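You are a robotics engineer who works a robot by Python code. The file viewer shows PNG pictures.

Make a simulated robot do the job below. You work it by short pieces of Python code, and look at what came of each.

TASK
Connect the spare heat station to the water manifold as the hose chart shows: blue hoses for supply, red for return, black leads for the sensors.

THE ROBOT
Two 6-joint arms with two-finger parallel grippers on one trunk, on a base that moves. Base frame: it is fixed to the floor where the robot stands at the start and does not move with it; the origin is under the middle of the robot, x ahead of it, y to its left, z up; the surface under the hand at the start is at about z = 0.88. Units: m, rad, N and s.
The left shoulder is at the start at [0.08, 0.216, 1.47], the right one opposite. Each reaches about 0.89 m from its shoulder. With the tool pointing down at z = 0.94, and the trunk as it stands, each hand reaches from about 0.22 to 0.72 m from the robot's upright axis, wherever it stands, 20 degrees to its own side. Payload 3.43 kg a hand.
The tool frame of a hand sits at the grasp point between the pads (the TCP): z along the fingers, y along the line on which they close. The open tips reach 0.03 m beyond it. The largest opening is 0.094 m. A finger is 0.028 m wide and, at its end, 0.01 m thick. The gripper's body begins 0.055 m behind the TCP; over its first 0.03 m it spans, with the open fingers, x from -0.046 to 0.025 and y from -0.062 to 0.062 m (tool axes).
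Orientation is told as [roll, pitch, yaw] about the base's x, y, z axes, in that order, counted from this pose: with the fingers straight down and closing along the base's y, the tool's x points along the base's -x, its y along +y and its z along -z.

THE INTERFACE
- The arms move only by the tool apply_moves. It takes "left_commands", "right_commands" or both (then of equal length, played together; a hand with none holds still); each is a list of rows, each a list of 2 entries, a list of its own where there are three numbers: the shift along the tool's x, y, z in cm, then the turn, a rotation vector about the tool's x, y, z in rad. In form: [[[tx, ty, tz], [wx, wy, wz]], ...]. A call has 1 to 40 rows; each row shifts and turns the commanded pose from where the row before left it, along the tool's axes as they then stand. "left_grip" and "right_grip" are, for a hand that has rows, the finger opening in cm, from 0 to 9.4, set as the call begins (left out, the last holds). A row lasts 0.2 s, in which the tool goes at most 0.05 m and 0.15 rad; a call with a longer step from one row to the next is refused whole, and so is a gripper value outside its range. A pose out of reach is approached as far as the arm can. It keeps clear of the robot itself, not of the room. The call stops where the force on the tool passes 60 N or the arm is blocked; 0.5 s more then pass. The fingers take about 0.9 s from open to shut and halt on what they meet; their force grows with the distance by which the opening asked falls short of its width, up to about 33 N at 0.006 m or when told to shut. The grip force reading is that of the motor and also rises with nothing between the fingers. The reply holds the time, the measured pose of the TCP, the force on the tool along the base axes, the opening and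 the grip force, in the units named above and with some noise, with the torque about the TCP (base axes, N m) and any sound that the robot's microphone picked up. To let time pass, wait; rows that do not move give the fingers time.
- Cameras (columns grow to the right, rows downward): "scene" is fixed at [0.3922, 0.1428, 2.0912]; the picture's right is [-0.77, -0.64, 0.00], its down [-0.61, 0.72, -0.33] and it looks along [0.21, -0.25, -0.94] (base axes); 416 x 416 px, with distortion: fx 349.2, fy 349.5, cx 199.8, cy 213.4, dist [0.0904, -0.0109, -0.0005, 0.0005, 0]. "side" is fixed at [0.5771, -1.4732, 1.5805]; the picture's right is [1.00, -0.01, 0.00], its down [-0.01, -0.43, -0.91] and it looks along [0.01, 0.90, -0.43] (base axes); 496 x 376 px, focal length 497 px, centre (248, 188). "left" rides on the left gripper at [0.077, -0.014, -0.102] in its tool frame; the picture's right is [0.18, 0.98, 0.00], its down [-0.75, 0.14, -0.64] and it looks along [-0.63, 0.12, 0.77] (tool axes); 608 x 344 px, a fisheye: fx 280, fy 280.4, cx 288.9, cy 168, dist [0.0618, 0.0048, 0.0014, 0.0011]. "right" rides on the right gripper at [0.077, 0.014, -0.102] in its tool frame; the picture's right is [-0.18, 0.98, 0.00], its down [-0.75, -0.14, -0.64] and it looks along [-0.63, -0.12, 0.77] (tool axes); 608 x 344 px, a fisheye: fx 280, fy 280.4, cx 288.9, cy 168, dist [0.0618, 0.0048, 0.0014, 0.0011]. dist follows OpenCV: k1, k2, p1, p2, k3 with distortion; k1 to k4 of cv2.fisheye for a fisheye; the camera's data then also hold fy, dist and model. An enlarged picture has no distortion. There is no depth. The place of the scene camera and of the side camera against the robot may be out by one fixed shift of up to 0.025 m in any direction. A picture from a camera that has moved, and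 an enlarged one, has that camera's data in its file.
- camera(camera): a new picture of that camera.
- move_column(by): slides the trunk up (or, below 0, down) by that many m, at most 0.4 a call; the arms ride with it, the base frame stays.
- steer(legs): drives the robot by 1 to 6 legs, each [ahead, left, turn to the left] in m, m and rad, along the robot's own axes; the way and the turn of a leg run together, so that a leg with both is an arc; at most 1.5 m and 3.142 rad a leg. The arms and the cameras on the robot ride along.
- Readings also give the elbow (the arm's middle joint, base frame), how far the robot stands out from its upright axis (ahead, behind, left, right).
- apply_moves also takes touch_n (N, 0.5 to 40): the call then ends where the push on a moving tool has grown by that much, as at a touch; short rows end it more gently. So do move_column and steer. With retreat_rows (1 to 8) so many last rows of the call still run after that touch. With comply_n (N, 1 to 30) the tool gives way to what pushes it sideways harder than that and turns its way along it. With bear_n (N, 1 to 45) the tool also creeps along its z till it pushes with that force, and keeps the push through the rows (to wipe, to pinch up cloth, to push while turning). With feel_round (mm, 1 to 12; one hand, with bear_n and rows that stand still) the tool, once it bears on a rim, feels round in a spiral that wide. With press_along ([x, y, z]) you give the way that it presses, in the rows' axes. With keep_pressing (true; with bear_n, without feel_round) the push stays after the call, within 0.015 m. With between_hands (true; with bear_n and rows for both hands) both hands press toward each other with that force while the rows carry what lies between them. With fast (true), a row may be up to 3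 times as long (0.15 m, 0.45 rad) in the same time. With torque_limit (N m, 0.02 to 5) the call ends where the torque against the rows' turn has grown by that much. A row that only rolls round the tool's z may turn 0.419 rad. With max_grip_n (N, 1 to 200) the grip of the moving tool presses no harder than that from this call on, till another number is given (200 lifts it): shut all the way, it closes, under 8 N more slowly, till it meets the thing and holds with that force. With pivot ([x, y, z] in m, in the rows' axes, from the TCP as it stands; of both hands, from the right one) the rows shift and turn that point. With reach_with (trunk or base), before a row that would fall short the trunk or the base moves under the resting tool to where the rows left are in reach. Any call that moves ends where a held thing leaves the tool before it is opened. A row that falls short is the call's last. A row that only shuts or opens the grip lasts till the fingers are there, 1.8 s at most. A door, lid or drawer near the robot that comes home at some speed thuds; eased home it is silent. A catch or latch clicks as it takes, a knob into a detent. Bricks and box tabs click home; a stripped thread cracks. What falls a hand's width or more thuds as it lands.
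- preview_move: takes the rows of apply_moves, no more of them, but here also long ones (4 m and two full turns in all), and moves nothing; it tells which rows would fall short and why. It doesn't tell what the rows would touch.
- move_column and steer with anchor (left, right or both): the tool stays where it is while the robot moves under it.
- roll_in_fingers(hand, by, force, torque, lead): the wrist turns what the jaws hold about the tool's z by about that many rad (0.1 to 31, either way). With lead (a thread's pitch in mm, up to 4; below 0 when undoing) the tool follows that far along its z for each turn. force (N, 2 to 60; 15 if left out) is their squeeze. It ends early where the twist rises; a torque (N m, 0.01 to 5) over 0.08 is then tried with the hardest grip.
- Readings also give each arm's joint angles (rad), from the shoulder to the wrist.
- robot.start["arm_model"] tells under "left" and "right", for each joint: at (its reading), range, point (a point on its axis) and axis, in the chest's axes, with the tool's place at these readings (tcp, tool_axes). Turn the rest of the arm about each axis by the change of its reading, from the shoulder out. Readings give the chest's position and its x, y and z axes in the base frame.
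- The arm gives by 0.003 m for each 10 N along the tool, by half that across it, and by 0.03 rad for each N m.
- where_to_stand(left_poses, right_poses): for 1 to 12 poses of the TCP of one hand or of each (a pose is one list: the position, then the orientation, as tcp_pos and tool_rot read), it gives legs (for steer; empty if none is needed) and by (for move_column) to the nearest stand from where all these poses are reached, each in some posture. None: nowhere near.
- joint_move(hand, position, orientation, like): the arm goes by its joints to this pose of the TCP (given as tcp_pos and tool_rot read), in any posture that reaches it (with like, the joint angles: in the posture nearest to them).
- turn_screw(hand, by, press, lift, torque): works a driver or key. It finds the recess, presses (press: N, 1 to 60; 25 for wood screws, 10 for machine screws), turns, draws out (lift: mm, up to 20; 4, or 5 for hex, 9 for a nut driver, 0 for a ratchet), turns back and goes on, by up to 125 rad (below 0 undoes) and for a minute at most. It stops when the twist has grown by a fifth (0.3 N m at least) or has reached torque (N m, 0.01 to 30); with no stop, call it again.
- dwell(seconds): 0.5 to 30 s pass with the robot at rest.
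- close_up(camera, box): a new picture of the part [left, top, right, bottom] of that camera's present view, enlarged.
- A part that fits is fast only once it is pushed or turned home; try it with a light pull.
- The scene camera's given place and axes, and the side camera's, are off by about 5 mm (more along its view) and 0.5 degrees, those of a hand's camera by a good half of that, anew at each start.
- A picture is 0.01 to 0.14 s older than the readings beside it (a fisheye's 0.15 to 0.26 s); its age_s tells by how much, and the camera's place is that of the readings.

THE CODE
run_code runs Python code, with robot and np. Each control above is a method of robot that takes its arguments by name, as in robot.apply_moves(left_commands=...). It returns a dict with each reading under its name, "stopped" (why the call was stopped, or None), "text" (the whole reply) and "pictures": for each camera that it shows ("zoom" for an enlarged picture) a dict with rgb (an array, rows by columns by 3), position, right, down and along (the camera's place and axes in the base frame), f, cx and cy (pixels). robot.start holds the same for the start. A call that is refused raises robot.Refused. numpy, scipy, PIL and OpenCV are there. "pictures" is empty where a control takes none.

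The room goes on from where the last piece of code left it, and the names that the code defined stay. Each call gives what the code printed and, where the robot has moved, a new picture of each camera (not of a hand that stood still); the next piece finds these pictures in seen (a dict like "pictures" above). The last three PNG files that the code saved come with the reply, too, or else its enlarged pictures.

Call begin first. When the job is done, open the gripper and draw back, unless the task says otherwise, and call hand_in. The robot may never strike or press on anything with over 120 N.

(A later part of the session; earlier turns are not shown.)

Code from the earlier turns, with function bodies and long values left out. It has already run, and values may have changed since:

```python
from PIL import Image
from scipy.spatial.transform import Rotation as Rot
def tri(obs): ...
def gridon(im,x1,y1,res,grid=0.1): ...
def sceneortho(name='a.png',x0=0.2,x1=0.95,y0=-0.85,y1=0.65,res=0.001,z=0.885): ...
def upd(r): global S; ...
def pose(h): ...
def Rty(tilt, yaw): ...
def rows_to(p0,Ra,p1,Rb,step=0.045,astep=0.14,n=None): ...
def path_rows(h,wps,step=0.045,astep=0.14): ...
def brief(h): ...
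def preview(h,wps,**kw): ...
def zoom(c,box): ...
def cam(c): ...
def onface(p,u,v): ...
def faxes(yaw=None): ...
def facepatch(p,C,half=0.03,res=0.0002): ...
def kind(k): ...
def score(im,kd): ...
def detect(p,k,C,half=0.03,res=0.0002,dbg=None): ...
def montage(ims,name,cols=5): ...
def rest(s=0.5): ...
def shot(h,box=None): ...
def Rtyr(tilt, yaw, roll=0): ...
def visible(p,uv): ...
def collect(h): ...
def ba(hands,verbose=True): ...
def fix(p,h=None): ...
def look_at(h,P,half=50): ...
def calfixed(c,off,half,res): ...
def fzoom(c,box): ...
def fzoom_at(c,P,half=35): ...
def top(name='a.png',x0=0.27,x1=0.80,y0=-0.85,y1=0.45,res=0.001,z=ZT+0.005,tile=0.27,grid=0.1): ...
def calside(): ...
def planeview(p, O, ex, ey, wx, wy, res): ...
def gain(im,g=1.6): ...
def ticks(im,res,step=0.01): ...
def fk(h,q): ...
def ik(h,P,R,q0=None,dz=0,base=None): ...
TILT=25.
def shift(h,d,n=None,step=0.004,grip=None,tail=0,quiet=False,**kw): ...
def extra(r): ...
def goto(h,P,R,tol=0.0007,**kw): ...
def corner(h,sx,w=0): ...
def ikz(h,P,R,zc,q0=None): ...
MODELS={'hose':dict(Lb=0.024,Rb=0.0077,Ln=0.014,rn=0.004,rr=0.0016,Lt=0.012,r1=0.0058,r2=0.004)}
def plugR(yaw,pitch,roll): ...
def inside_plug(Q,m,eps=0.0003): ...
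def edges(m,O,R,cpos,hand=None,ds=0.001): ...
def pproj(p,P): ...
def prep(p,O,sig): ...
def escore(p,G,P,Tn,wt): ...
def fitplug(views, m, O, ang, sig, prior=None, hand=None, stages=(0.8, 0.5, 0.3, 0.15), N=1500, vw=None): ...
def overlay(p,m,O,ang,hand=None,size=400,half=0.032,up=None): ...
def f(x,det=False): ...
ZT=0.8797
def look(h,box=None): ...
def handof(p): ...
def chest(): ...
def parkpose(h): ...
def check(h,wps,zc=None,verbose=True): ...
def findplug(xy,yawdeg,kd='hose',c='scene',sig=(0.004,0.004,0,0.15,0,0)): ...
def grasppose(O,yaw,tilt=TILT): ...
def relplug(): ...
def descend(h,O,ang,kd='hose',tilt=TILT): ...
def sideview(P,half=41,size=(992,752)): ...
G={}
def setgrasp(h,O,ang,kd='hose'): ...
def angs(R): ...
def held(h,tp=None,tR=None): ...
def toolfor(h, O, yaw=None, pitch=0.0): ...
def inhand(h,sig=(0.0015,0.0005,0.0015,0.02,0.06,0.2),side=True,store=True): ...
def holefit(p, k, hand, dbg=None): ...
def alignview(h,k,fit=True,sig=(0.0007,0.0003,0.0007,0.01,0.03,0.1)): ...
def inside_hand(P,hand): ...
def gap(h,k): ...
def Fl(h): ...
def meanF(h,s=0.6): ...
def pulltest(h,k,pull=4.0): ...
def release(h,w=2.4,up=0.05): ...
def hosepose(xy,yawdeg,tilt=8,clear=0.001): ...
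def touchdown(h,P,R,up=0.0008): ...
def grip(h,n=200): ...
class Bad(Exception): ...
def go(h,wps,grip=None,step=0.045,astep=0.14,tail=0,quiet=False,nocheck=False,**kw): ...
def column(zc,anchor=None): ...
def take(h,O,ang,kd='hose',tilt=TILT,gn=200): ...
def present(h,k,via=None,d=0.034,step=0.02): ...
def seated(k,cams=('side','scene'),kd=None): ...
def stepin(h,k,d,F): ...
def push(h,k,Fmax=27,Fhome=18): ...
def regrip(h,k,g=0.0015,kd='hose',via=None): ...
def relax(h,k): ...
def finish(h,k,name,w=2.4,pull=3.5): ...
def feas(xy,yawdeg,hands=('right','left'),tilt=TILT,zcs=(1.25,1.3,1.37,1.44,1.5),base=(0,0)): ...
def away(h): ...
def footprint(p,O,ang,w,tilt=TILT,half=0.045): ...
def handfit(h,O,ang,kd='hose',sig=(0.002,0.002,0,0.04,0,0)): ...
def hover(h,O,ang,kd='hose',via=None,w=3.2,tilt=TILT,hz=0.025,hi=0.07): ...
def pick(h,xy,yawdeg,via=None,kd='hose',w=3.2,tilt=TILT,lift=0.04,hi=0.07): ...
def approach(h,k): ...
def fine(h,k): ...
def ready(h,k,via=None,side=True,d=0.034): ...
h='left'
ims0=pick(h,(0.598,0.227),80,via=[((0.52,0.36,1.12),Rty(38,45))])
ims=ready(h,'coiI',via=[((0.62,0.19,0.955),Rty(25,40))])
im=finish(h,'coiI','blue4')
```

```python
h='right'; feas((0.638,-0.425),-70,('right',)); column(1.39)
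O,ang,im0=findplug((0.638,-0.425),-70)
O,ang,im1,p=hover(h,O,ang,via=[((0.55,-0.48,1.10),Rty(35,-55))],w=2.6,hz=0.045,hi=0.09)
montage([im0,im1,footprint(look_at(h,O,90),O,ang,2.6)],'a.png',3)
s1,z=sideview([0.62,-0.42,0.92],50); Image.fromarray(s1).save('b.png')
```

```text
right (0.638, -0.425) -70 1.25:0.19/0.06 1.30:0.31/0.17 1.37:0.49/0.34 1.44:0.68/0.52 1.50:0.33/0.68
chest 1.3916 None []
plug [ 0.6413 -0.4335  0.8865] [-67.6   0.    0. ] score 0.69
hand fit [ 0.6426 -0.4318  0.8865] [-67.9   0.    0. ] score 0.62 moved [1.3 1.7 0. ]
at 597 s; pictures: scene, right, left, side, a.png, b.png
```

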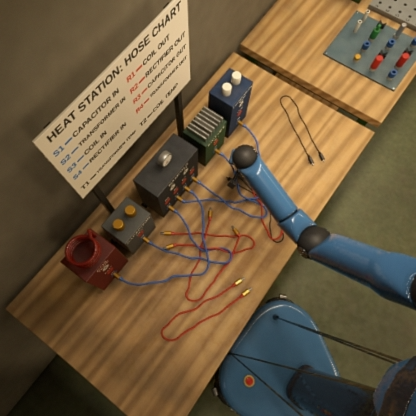

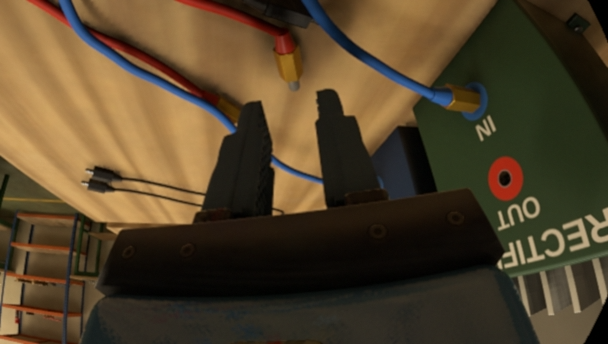

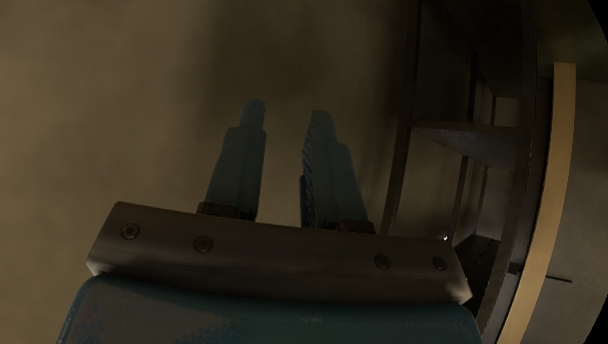

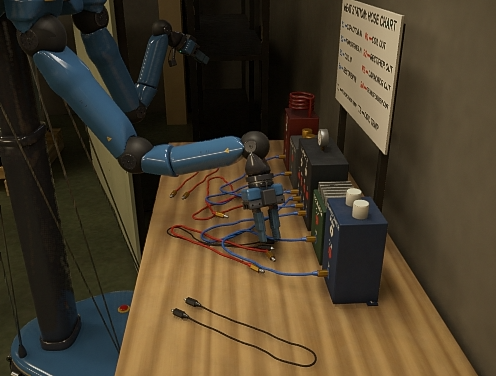

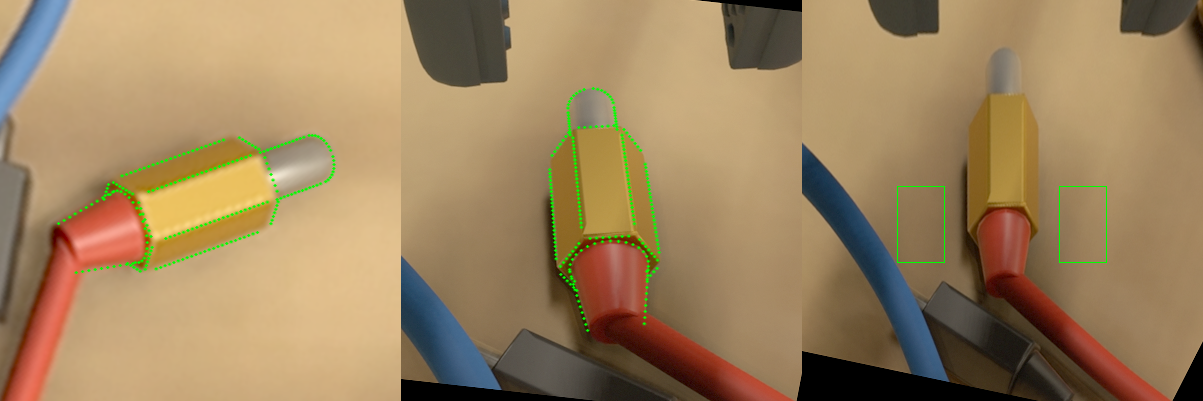

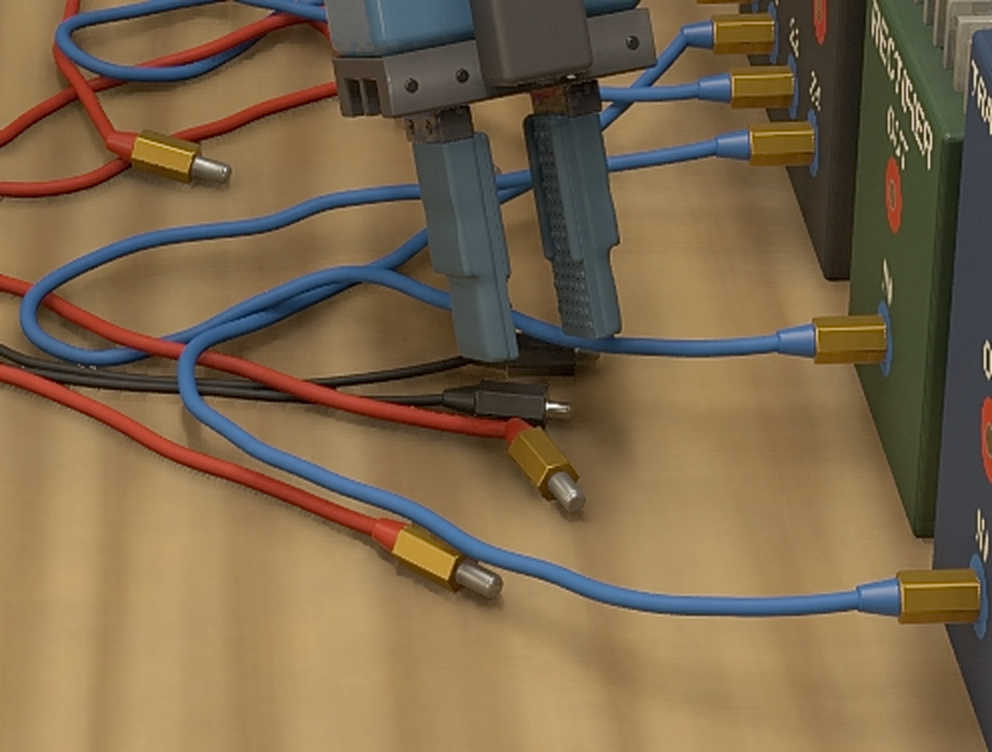

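```python
im2=take(h,O,ang)
shift(h,[0,0,0.06],step=0.01,quiet=True); print(brief(h))
ims=ready(h,'R4',via=[((0.635,-0.37,0.995),Rty(25,-30)),((0.655,-0.29,1.0),Rty(25,0))])
montage([im2]+ims,'b.png',4); s1,z=sideview([0.55,-0.33,0.91],80); Image.fromarray(s1).save('a.png')
```

```text
touch z-P -0.4 mm [0.0, -0.4, 1.5]
hand fit [ 0.6421 -0.4305  0.8865] [-67.9   0.    0. ] score 0.68 moved [-0.6  1.4  0. ]
dz 0.4; to go along -1.9, left -1.1 mm; yaw off 0.0
right pos [ 0.6316 -0.406   0.9136] rpy(deg) [ -0.1 -25.2 -68.2] F [-0.7, -1.3, 0.1] w 0.0145 gf 33.1
grasp O tool [-12.6   0.   35.8]
right pos [ 0.6309 -0.4072  0.9745] rpy(deg) [ -0.1 -25.2 -68.2] F [0.2, -0.1, -0.6] w 0.0145 gf 32.8
right pos [ 0.6838 -0.259   1.0009] rpy(deg) [  0.2 -25.    3. ] F [-0.1, -0.7, -0.5] w 0.0145 gf 32.8
guess score 0.00 O tool [-12.6  -0.   35.8] tip tool [-25.2  -0.   41.7] ang [ 3.1 -0.1  0.1] tip [ 0.7247 -0.2561  0.9741]
hand score 0.71 O tool [-12.6   0.2  37.6] tip tool [-25.2   0.2  43.6] ang [ 3.2 -0.3  2. ] tip [ 0.7255 -0.2558  0.9725]
side score 0.71 O tool [-12.1   0.2  37. ] tip tool [-24.7   0.2  43.1] ang [ 3.2 -0.5  0.4] tip [ 0.7248 -0.2559  0.9727]
front face ahead of TCP 27.3 mm
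 hole score 0.82 vis 0.34 off map (left 0.8, up -0.4); tip->hole: ahead 19.2 left -1.1 up 1.5 mm; yaw 0.2 pitch -0.3
 hole score 0.83 vis 0.21 off map (left 0.8, up -0.6); tip->hole: ahead 5.0 left 0.1 up -0.7 mm; yaw 0.1 pitch -0.3
at 612 s; pictures: scene, right, side, b.png, a.png
```

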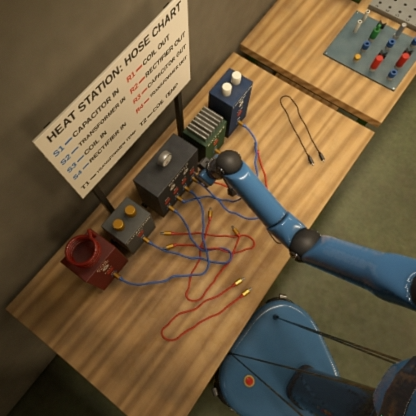

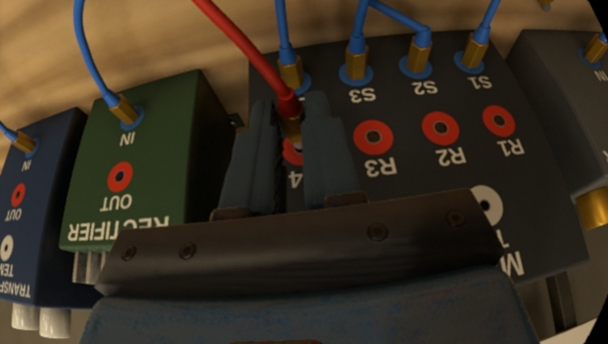

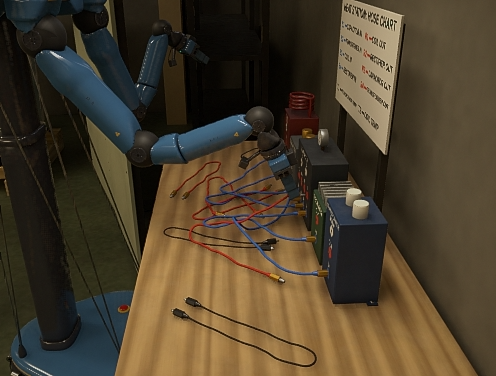

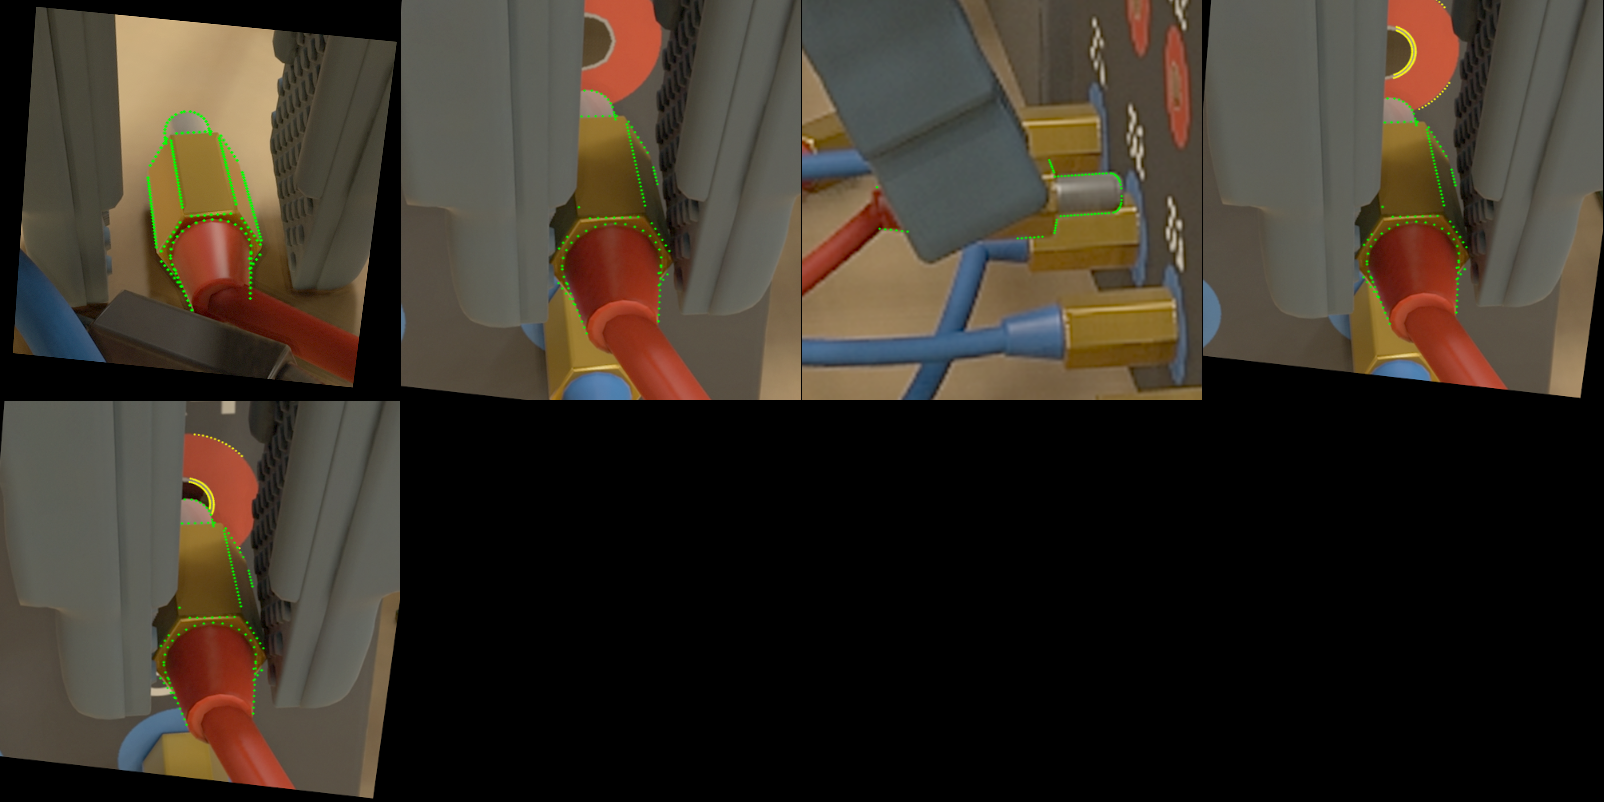

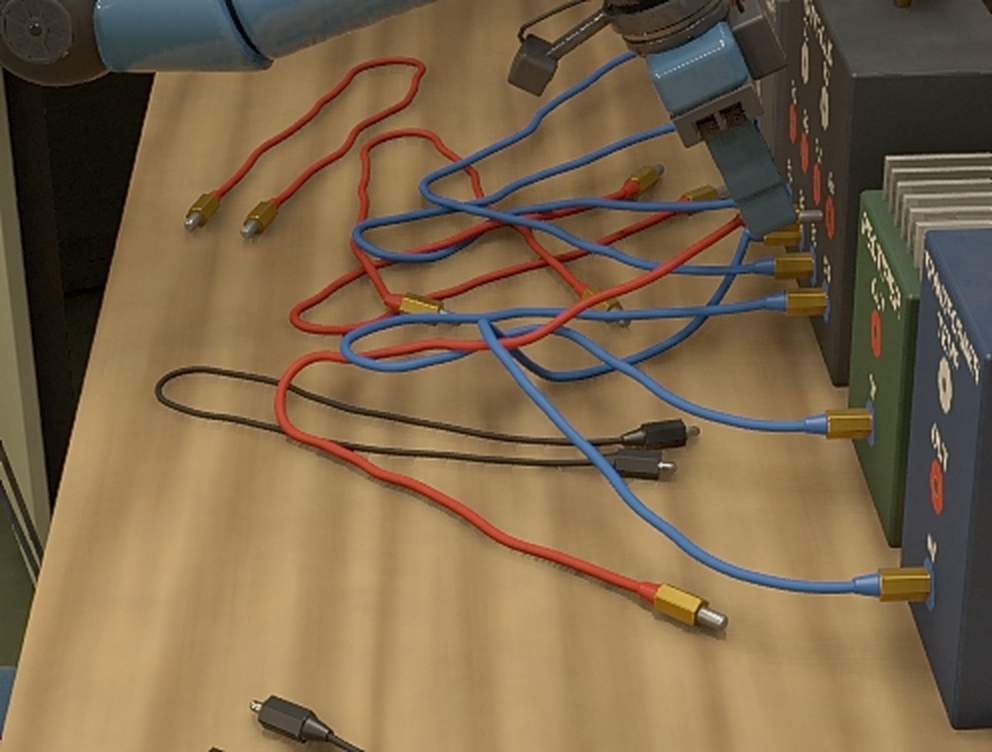

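```python
im=finish(h,'R4','red1'); away(h)
montage([im]+seated('R4'),'b.png',4); T=top('a.png',x0=0.3,x1=0.8,y0=-0.8,y1=-0.1,res=0.0007)
```

```text
in: gap 9.2 [-4.5  0.4 -0.6] 
  push: gap 6.5 [-4.3  0.   0.1] 
  push: gap 6.6 [-7.8 -0.8  0.5] 
  push: gap 5.5 [-10.8  -0.4   0.3] 
  push: gap 0.3 [-12.1   0.6  -0.8] ['heard: snap']
  push: gap -1.1 [-12.6  -0.6  -0.6] 
  push: gap -1.2 [-16.6   0.4  -1. ] 
  push: gap -1.2 [-18.7   0.4   0. ] 
  push: gap -2.6 [-20.2  -0.4  -1.3] 
  pull: gap -2.8 [-10.5  -0.   -1.6]
  pull: gap -2.8 [-0.4 -0.2 -1.7]
  pull: gap -2.1 [ 0.5  0.1 -1.1]
  pull: gap -2.0 [ 4.9  0.7 -1.5]
  relaxed: gap -2.0 [1.5 0.6 1.5]
right pos [ 0.6885 -0.26    1.0533] rpy(deg) [ -0.2 -25.5   3.3] F [-0.6, 0.0, 0.1] w 0.0237 gf 0.2 | err mm [-1.   0.3  1.4]
R4 side gap -0.0 pitch 0.7 sc 0.53 | scene gap -0.0 pitch -0.0 sc 0.56
at 641 s; pictures: scene, right, side, b.png, a.png
```

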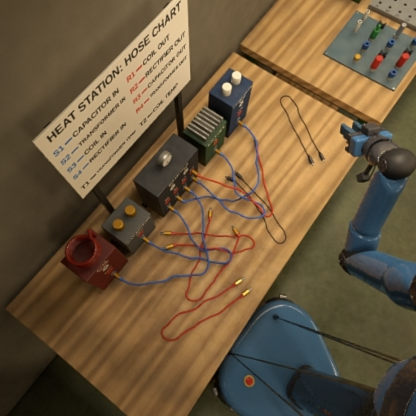

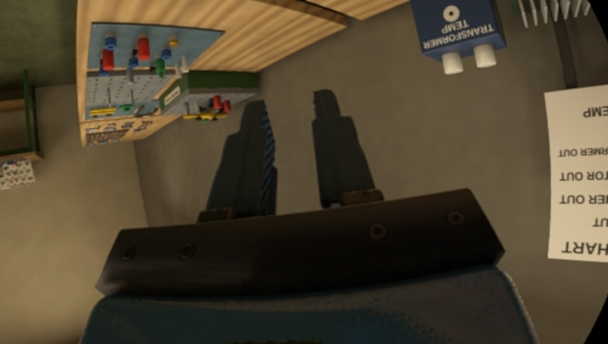

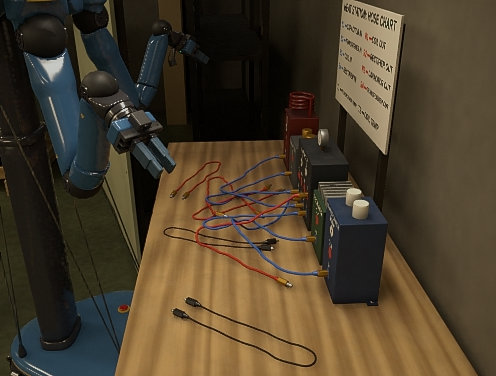

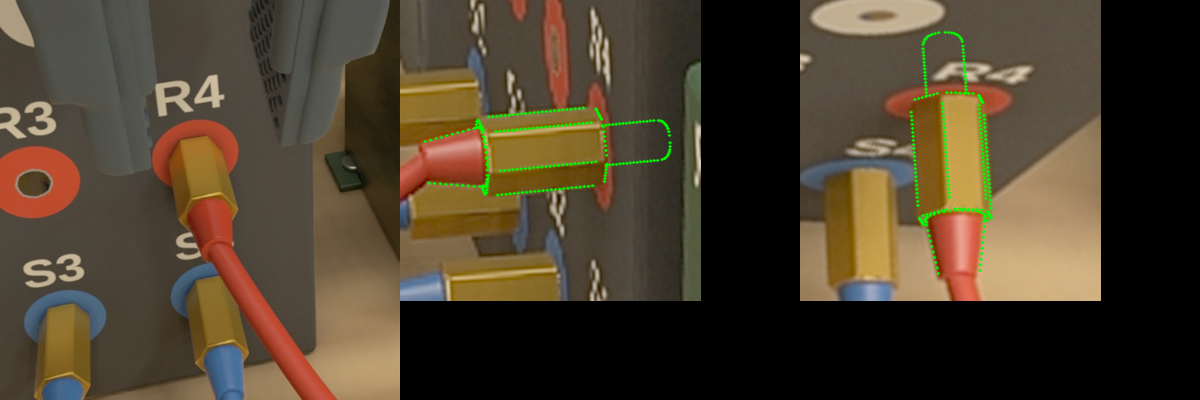

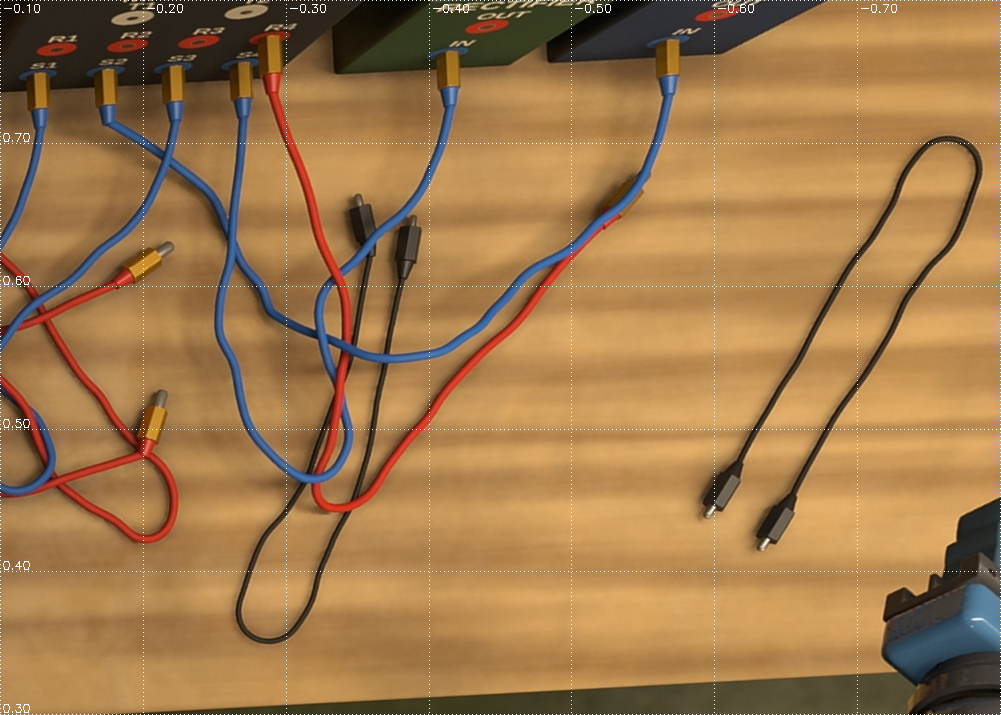

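```python
O,ang,im0=findplug((0.66,-0.537),-40,c='side')
P,R=grasppose(O,ang[0]); u=plugR(ang[0],0,0)
go(h,[((0.60,-0.56,1.08),Rty(35,-40)),(P-0.025*u[:,1]+[0,0,0.09],R)],grip=2.6,quiet=True)
column(1.29,'right')
go(h,[(P-0.025*u[:,1]+[0,0,0.055],R)],quiet=True); rest()
O,ang,im1,p=handfit(h,O,ang)
montage([im0,im1,footprint(look_at(h,O,90),O,ang,2.6)],'a.png',3)
s1,z=sideview([0.65,-0.53,0.92],50); Image.fromarray(s1).save('b.png')
```

```text
plug [ 0.6668 -0.547   0.8865] [-46.9   0.    0. ] score 0.57
chest 1.2916 None []
hand fit [ 0.6705 -0.5406  0.8869] [-40.7  -0.3  27.4] score 0.65 moved [3.7 6.4 0.4]
at 646 s; pictures: scene, right, left, side, a.png, b.png
```

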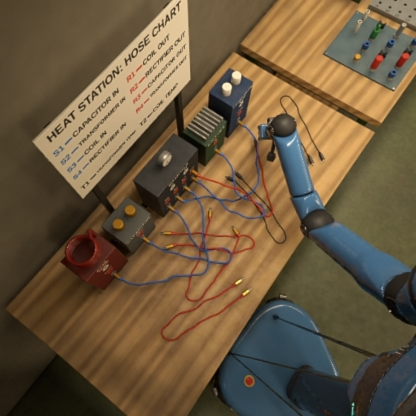

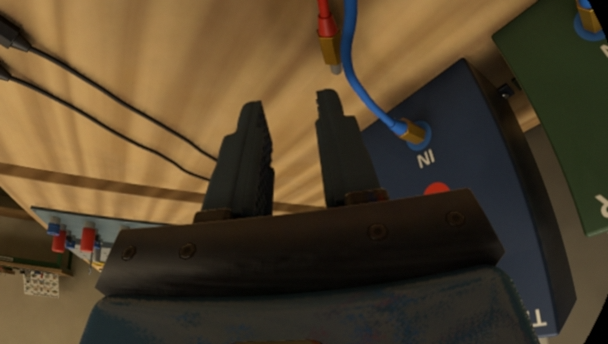

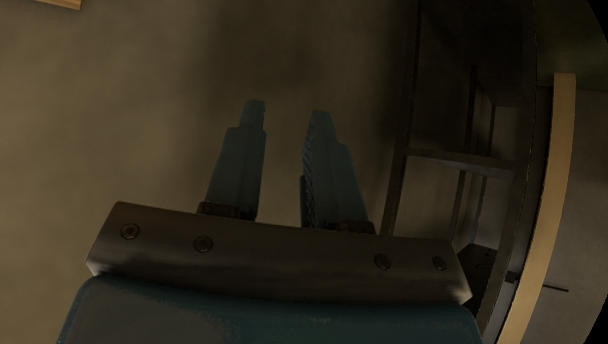

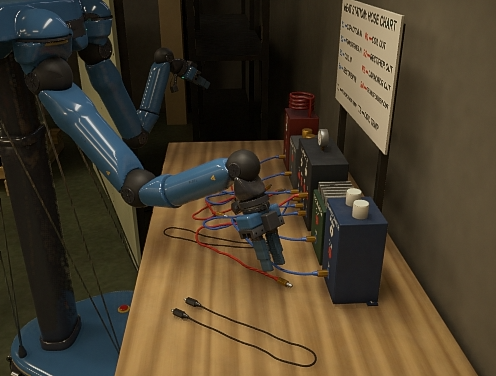

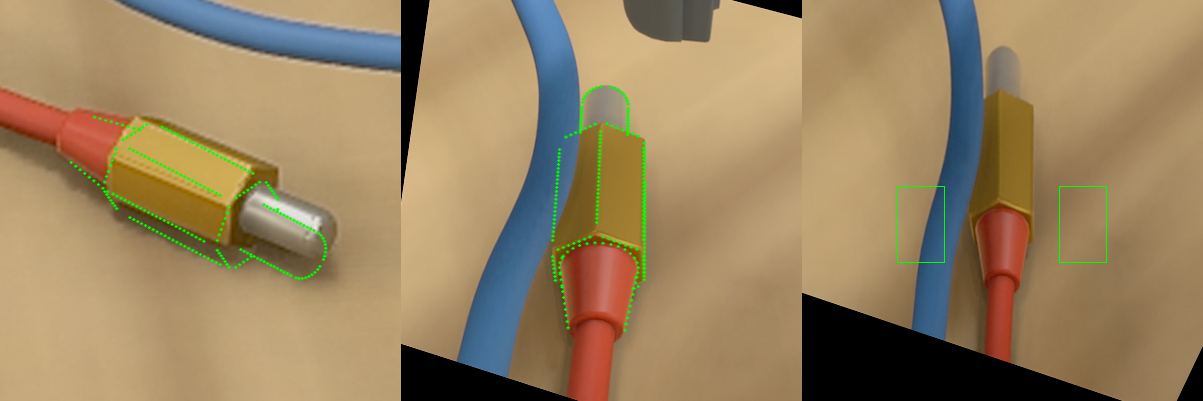

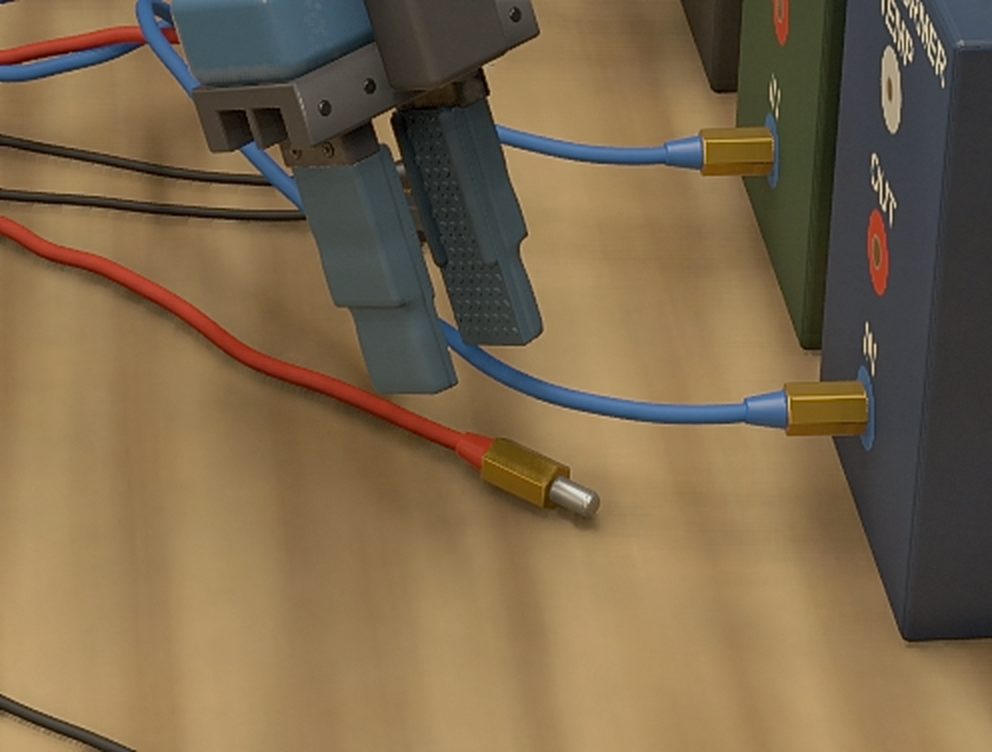

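```python
def take(h,O,ang,kd='hose',tilt=TILT,gn=200):
    O,ang,d,im,dzt=descend(h,O,ang,kd,tilt)
    if dzt>0.0025: montage([im],'a.png'); raise Bad('finger landed on something')
    if np.linalg.norm(d)>0.006: montage([im],'a.png'); raise Bad('plug far off')
    shift(h,d+[0,0,0.0008],n=1,quiet=True); rest(); w=grip(h,gn); setgrasp(h,O,ang,kd)
    ax=G[h]['R'][:,0].copy(); ax[1]=0; ax/=np.linalg.norm(ax)
    G[h]['R']=np.c_[ax,[0,1,0],np.cross(ax,[0,1,0])]@Rot.from_euler('x',ang[2]).as_matrix()
    print('grasp O tool',(G[h]['O']*1000).round(1)); return im
def findplug(xy,yawdeg,kd='hose',c='scene',sig=(0.004,0.004,0,0.15,0,0.05)):
    m=MODELS[kd]; yaw=np.radians(yawdeg); C=np.array([xy[0],xy[1],ZT+m['Rb']*0.866]); p=fzoom_at(c,C,35 if c=='scene' else 41)
    res=[fitplug([p],m,C+plugR(yaw,0,0)[:,0]*m['Lb']/2,(yaw,0,ro),sig,stages=(1.2,0.7,0.4,0.25),N=2500) for ro in (0,np.pi/6)]
    O,ang,sc=max(res,key=lambda r:r[2])
    print('plug',O,np.degrees(ang).round(1),'score %.2f'%sc); return O,ang,overlay(p,m,O,ang)
ang[1]=0; P,R=grasppose(O,ang[0]); u=plugR(ang[0],0,0)
go(h,[(P-0.023*u[:,1]+[0,0,0.05],R),(P-0.023*u[:,1]+[0,0,0.0185],R),(P+[0,0,0.0185],R)],step=0.006,touch_n=4); rest()
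O,ang,im1,p=handfit(h,O,ang)
im2=take(h,O,ang)
s1,z=sideview([0.65,-0.53,0.92],50,size=(530,400)); montage([im1,im2,s1],'a.png',3)
```

```text
right pos [ 0.6506 -0.5236  0.9317] rpy(deg) [  0.  -24.8 -40.3] F [-1.2, 1.1, -1.0] w 0.0265 gf 0.1 | err mm [-0.2  0.  -0.3]
hand fit [ 0.6697 -0.5403  0.8869] [-40.9   0.   27.4] score 0.67 moved [-0.8  0.2  0. ]
touch z-P 0.6 mm [0.8, -0.3, 0.8]
hand fit [ 0.6705 -0.5419  0.8869] [-41.    0.   27.4] score 0.70 moved [ 0.8 -1.5  0. ]
dz 1.0; to go along -0.9, left -0.6 mm; yaw off -0.1
right pos [ 0.6481 -0.5239  0.9145] rpy(deg) [ -0.2 -25.2 -41.3] F [0.9, 0.3, 1.3] w 0.0126 gf 33.5
grasp O tool [-14.2   0.   37.2]
at 657 s; pictures: scene, right, side, a.png
```

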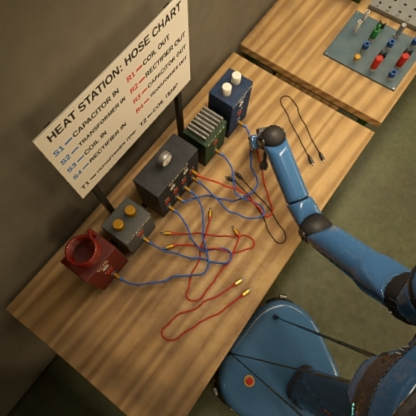

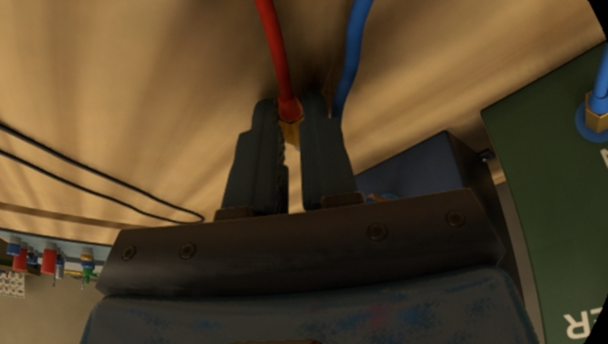

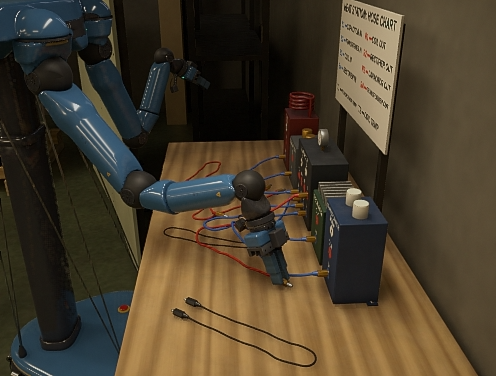

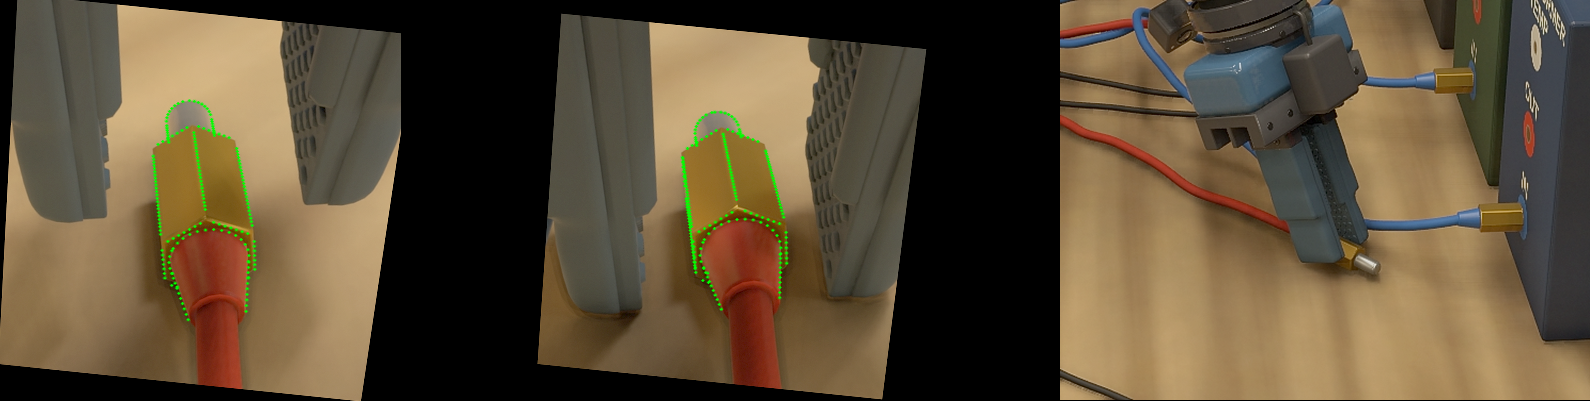

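```python
shift(h,-0.015*u[:,1]+[0,0,0.015],step=0.005,quiet=True); shift(h,[0,0,0.06],step=0.01,quiet=True)
ims=ready(h,'traO',via=[((0.67,-0.55,1.0),Rty(25,-10))])
montage(ims,'b.png',4); s1,z=sideview([0.58,-0.40,0.92],85); Image.fromarray(s1).save('a.png')
```

```text
right pos [ 0.6965 -0.5504  1.0013] rpy(deg) [  0.2 -25.4   2.9] F [0.1, 0.4, -0.4] w 0.0126 gf 33.2
guess score 0.00 O tool [-14.2  -0.   37.2] tip tool [-26.9  -0.   43.1] ang [ 3.   0.2 27.6] tip [ 0.7393 -0.5472  0.974 ]
hand score 0.65 O tool [-14.5   0.2  37.2] tip tool [-27.2   0.2  43.1] ang [ 3.   0.7 25.7] tip [ 0.7396 -0.5471  0.9741]
side score 0.68 O tool [-13.2   0.2  36.6] tip tool [-25.8   0.2  42.7] ang [ 3.  -0.1 24.9] tip [ 0.7382 -0.5471  0.9739]
front face ahead of TCP 29.0 mm
 hole score 0.84 vis 0.09 off map (left 0.4, up -0.1); tip->hole: ahead 20.3 left 0.1 up 0.2 mm; yaw 0.0 pitch 0.7
 hole score 0.85 vis 0.21 off map (left -0.7, up -0.1); tip->hole: ahead 4.4 left -1.2 up 0.3 mm; yaw 0.2 pitch 0.8
 hole score 0.85 vis 0.13 off map (left 0.2, up -0.4); tip->hole: ahead 4.3 left 0.3 up 0.5 mm; yaw 0.3 pitch 0.7
at 666 s; pictures: scene, right, side, b.png, a.png
```

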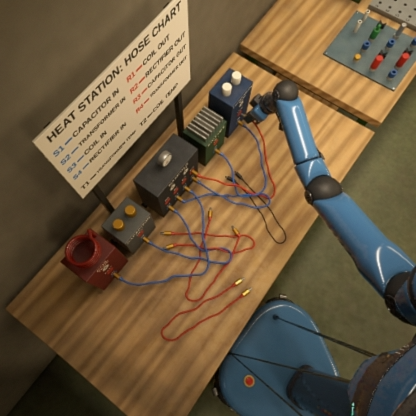

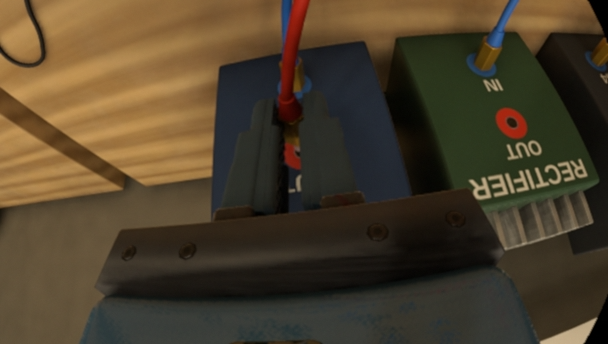

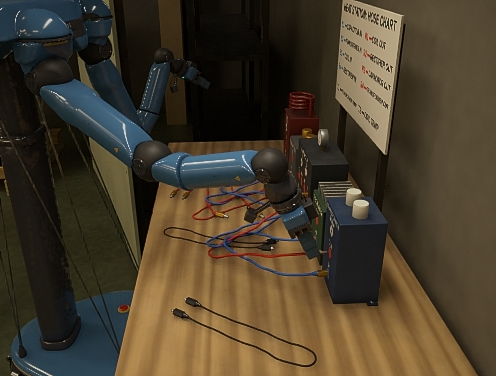

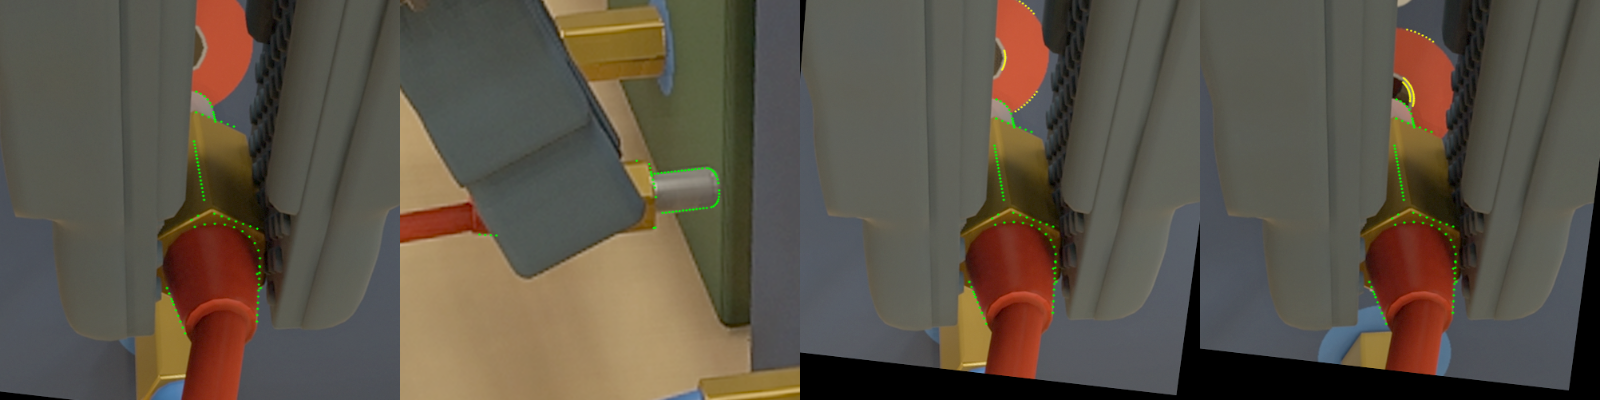

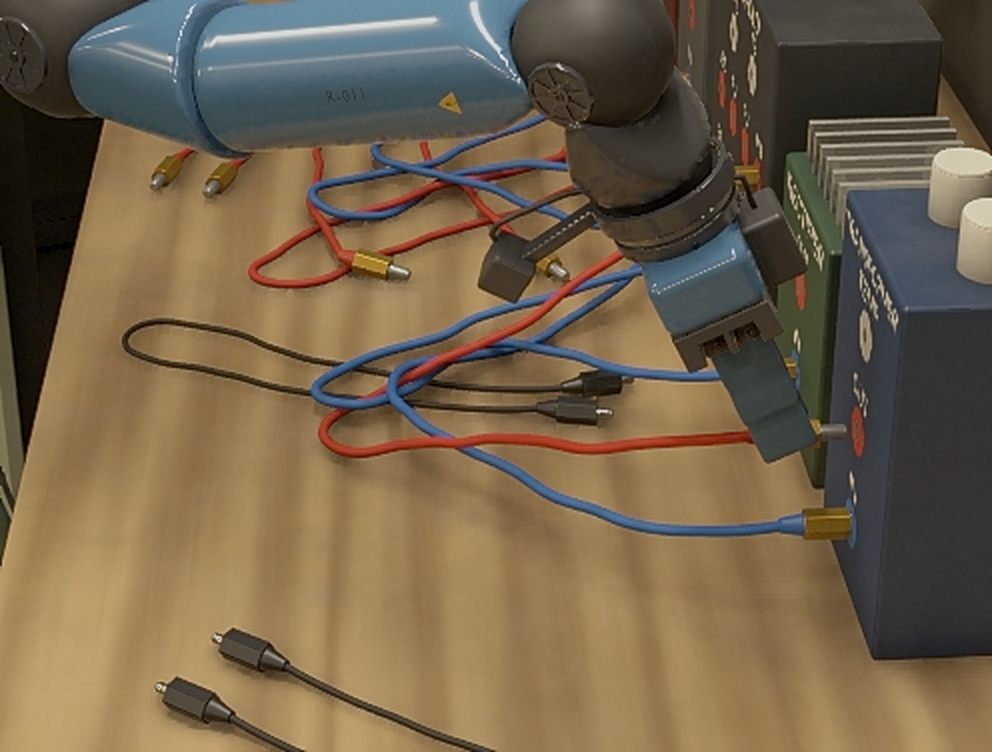

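```python
im=finish(h,'traO','red1'); column(1.39); away(h)
montage([im]+seated('traO'),'b.png',4); T=top('a.png',x0=0.3,x1=0.8,y0=-0.8,y1=0.25,res=0.0007)
s1,z=sideview([0.55,-0.33,0.90],75); Image.fromarray(s1).save('c.png')
```

```text
in: gap 9.6 [-3.1 -0.2 -1.2] 
  push: gap 8.4 [-6.3  0.7 -1.9] 
  push: gap 4.6 [-5.9  1.1 -2.1] 
  push: gap 3.7 [-10.4   2.5  -0.5] 
  push: gap 3.3 [-14.1   1.6  -1.6] 
  push: gap -1.1 [-11.2   0.2  -1.9] ['heard: snap']
  push: gap -0.6 [-14.2   3.6  -2.2] 
  push: gap -0.7 [-17.1   2.1  -1.6] 
  push: gap -0.7 [-21.5   2.5  -2.1] 
  pull: gap -0.8 [-10.3  -0.6  -2.4]
  pull: gap -0.9 [-0.4 -1.5 -1.1]
  pull: gap -1.8 [ 2.5 -1.4 -1.1]
  relaxed: gap -1.8 [ 2.6 -1.4 -1.1]
right pos [ 0.7019 -0.5504  1.0506] rpy(deg) [  0.2 -25.3   2.9] F [-0.5, -0.7, 0.0] w 0.0238 gf 0.0 | err mm [-0.   0.3 -0.4]
chest 1.3896 None []
traO side gap -0.4 pitch -0.3 sc 0.57 | scene gap -0.1 pitch 0.1 sc 0.55
at 694 s; pictures: scene, right, left, side, b.png, a.png, c.png
```

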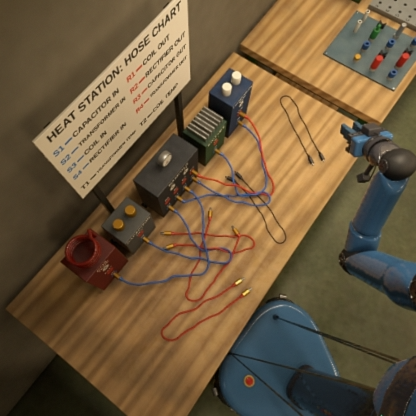

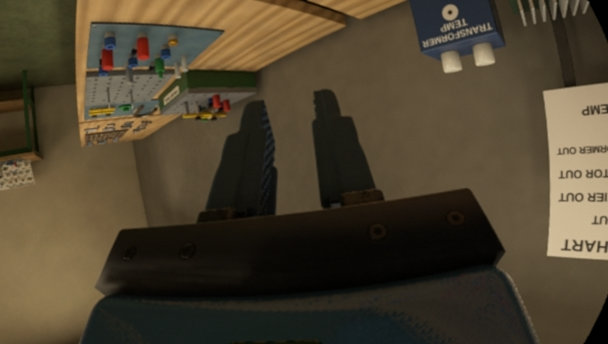

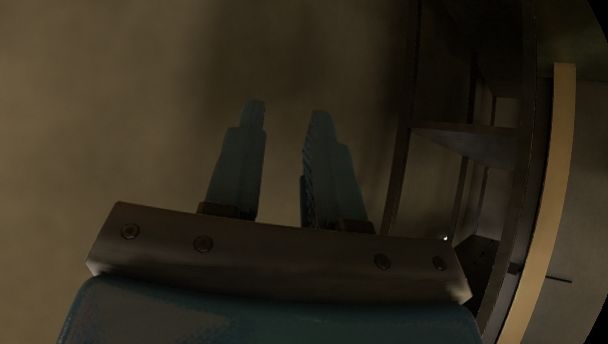

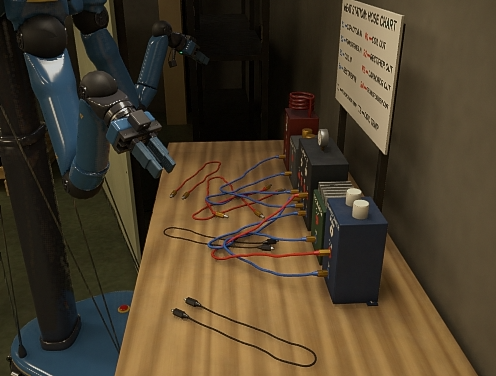

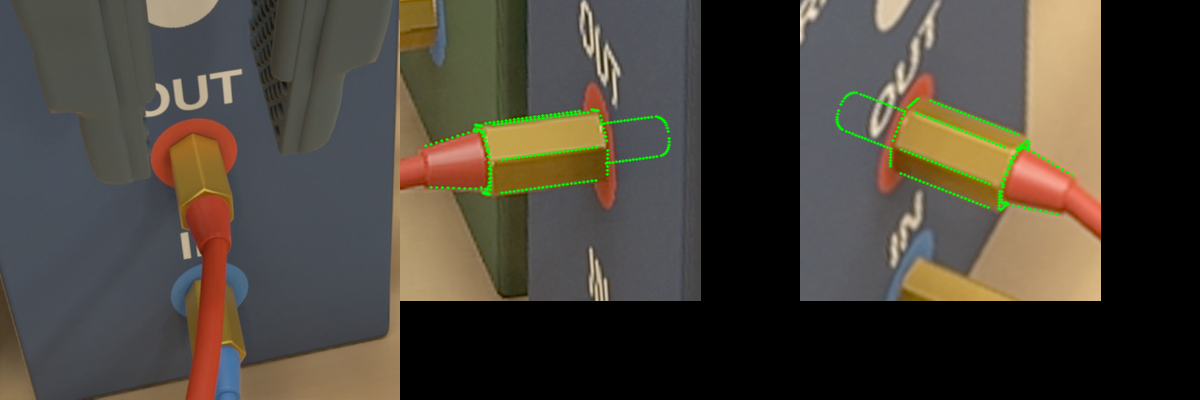

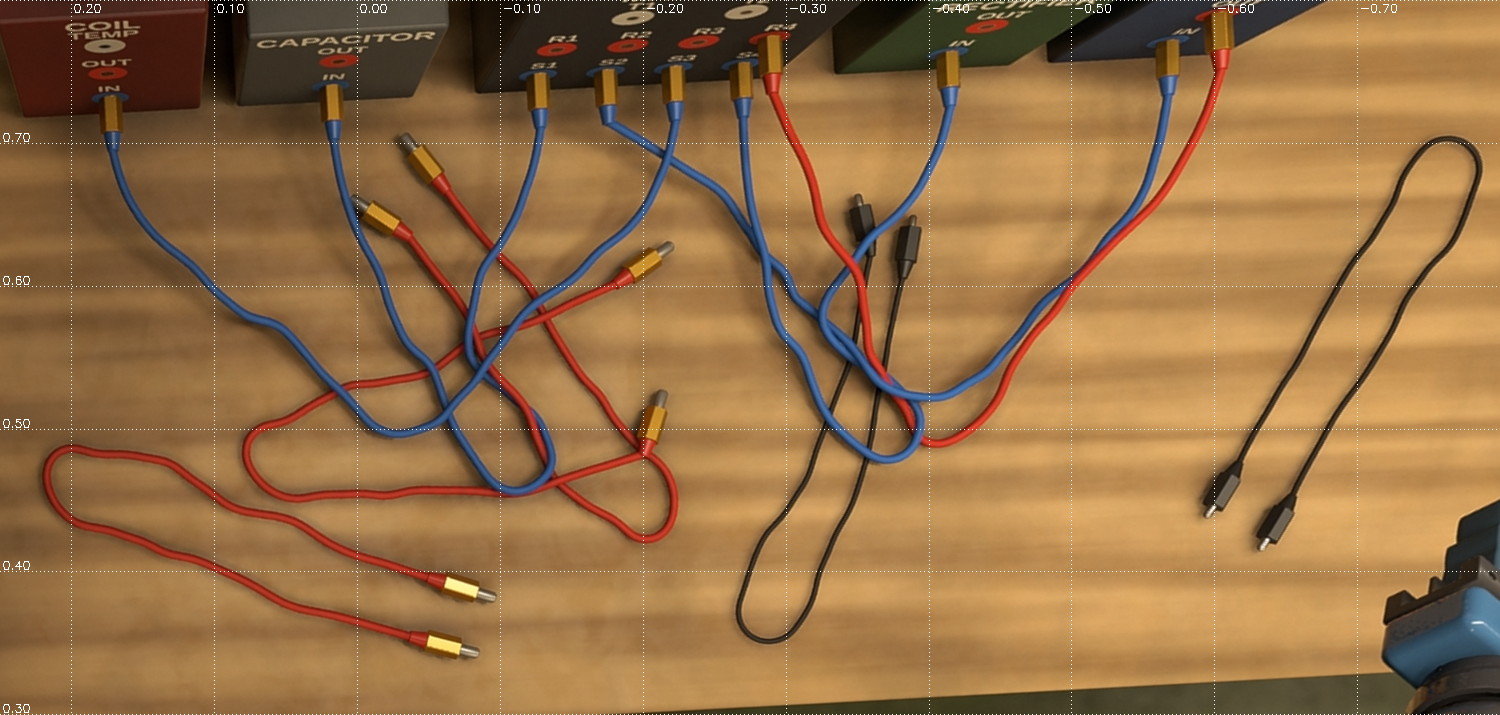

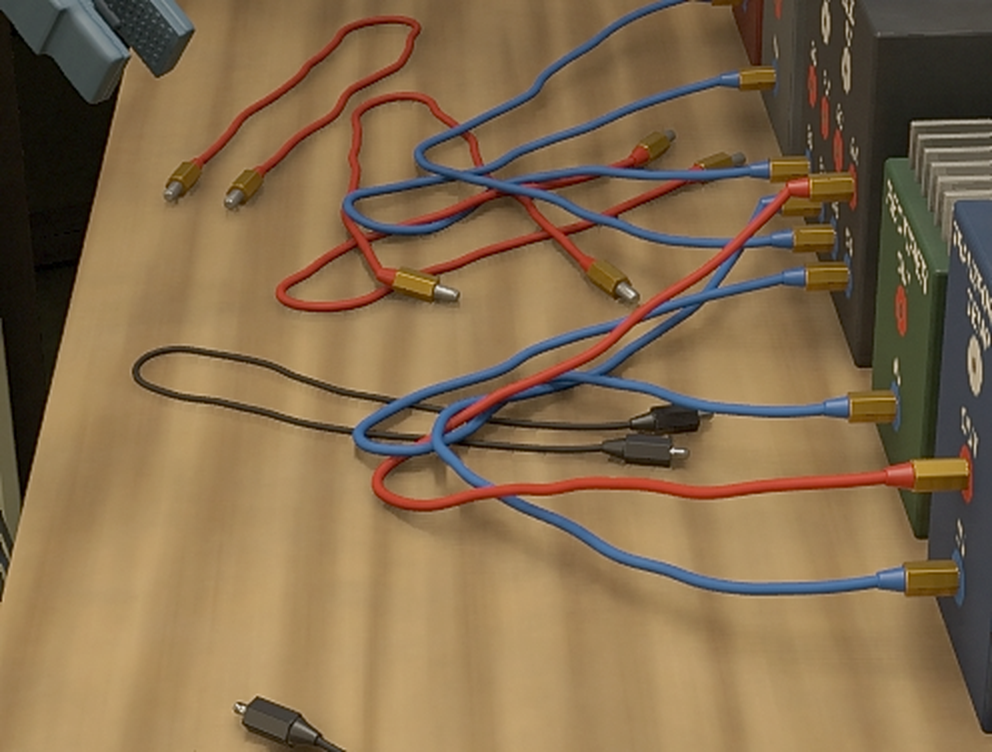

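```python
column(1.505)
P,R=hosepose((0.388,-0.3175),-20,tilt=6)
go(h,[((0.42,-0.36,1.08),Rty(28,-20)),(P+[0,0,0.03],R)],grip=2.6,quiet=True); rest()
p=look(h); u=plugR(np.radians(-20),0,0); C=np.array([0.388,-0.3175,ZT+0.002])
im=ticks(gain(planeview(look_at(h,C,80),C,-u[:,1],u[:,0],0.04,0.04,0.0002)),0.0002)
touchdown(h,P,R,up=0.0005); w=grip(h,15)
if w<0.001: raise Bad('missed')
go(h,[(P+[0,0,0.015],R),((0.335,-0.36,0.93),Rty(8,5)),((0.315,-0.45,0.93),Rty(8,35))],step=0.01,astep=0.06,touch_n=4); rest(); print(brief(h))
s1,z=sideview([0.47,-0.38,0.90],75); Image.fromarray(s1).save('a.png'); montage([im],'b.png')
```

```text
chest 1.5037 None []
touch z-P -1.2 mm
right pos [ 0.3863 -0.3177  0.912 ] rpy(deg) [ -0.3  -5.7 -19.8] F [0.5, 0.7, -0.4] w 0.0033 gf 17.9
right pos [ 0.3146 -0.4503  0.9291] rpy(deg) [-0.1 -8.5 35. ] F [-0.4, 0.0, 0.0] w 0.0033 gf 16.7 | err mm [-0.4 -0.3 -0.9]
right pos [ 0.3148 -0.4501  0.9292] rpy(deg) [-0.1 -8.4 35. ] F [0.4, -0.4, -0.1] w 0.0033 gf 17.5
at 714 s; pictures: scene, right, left, side, a.png, b.png
```

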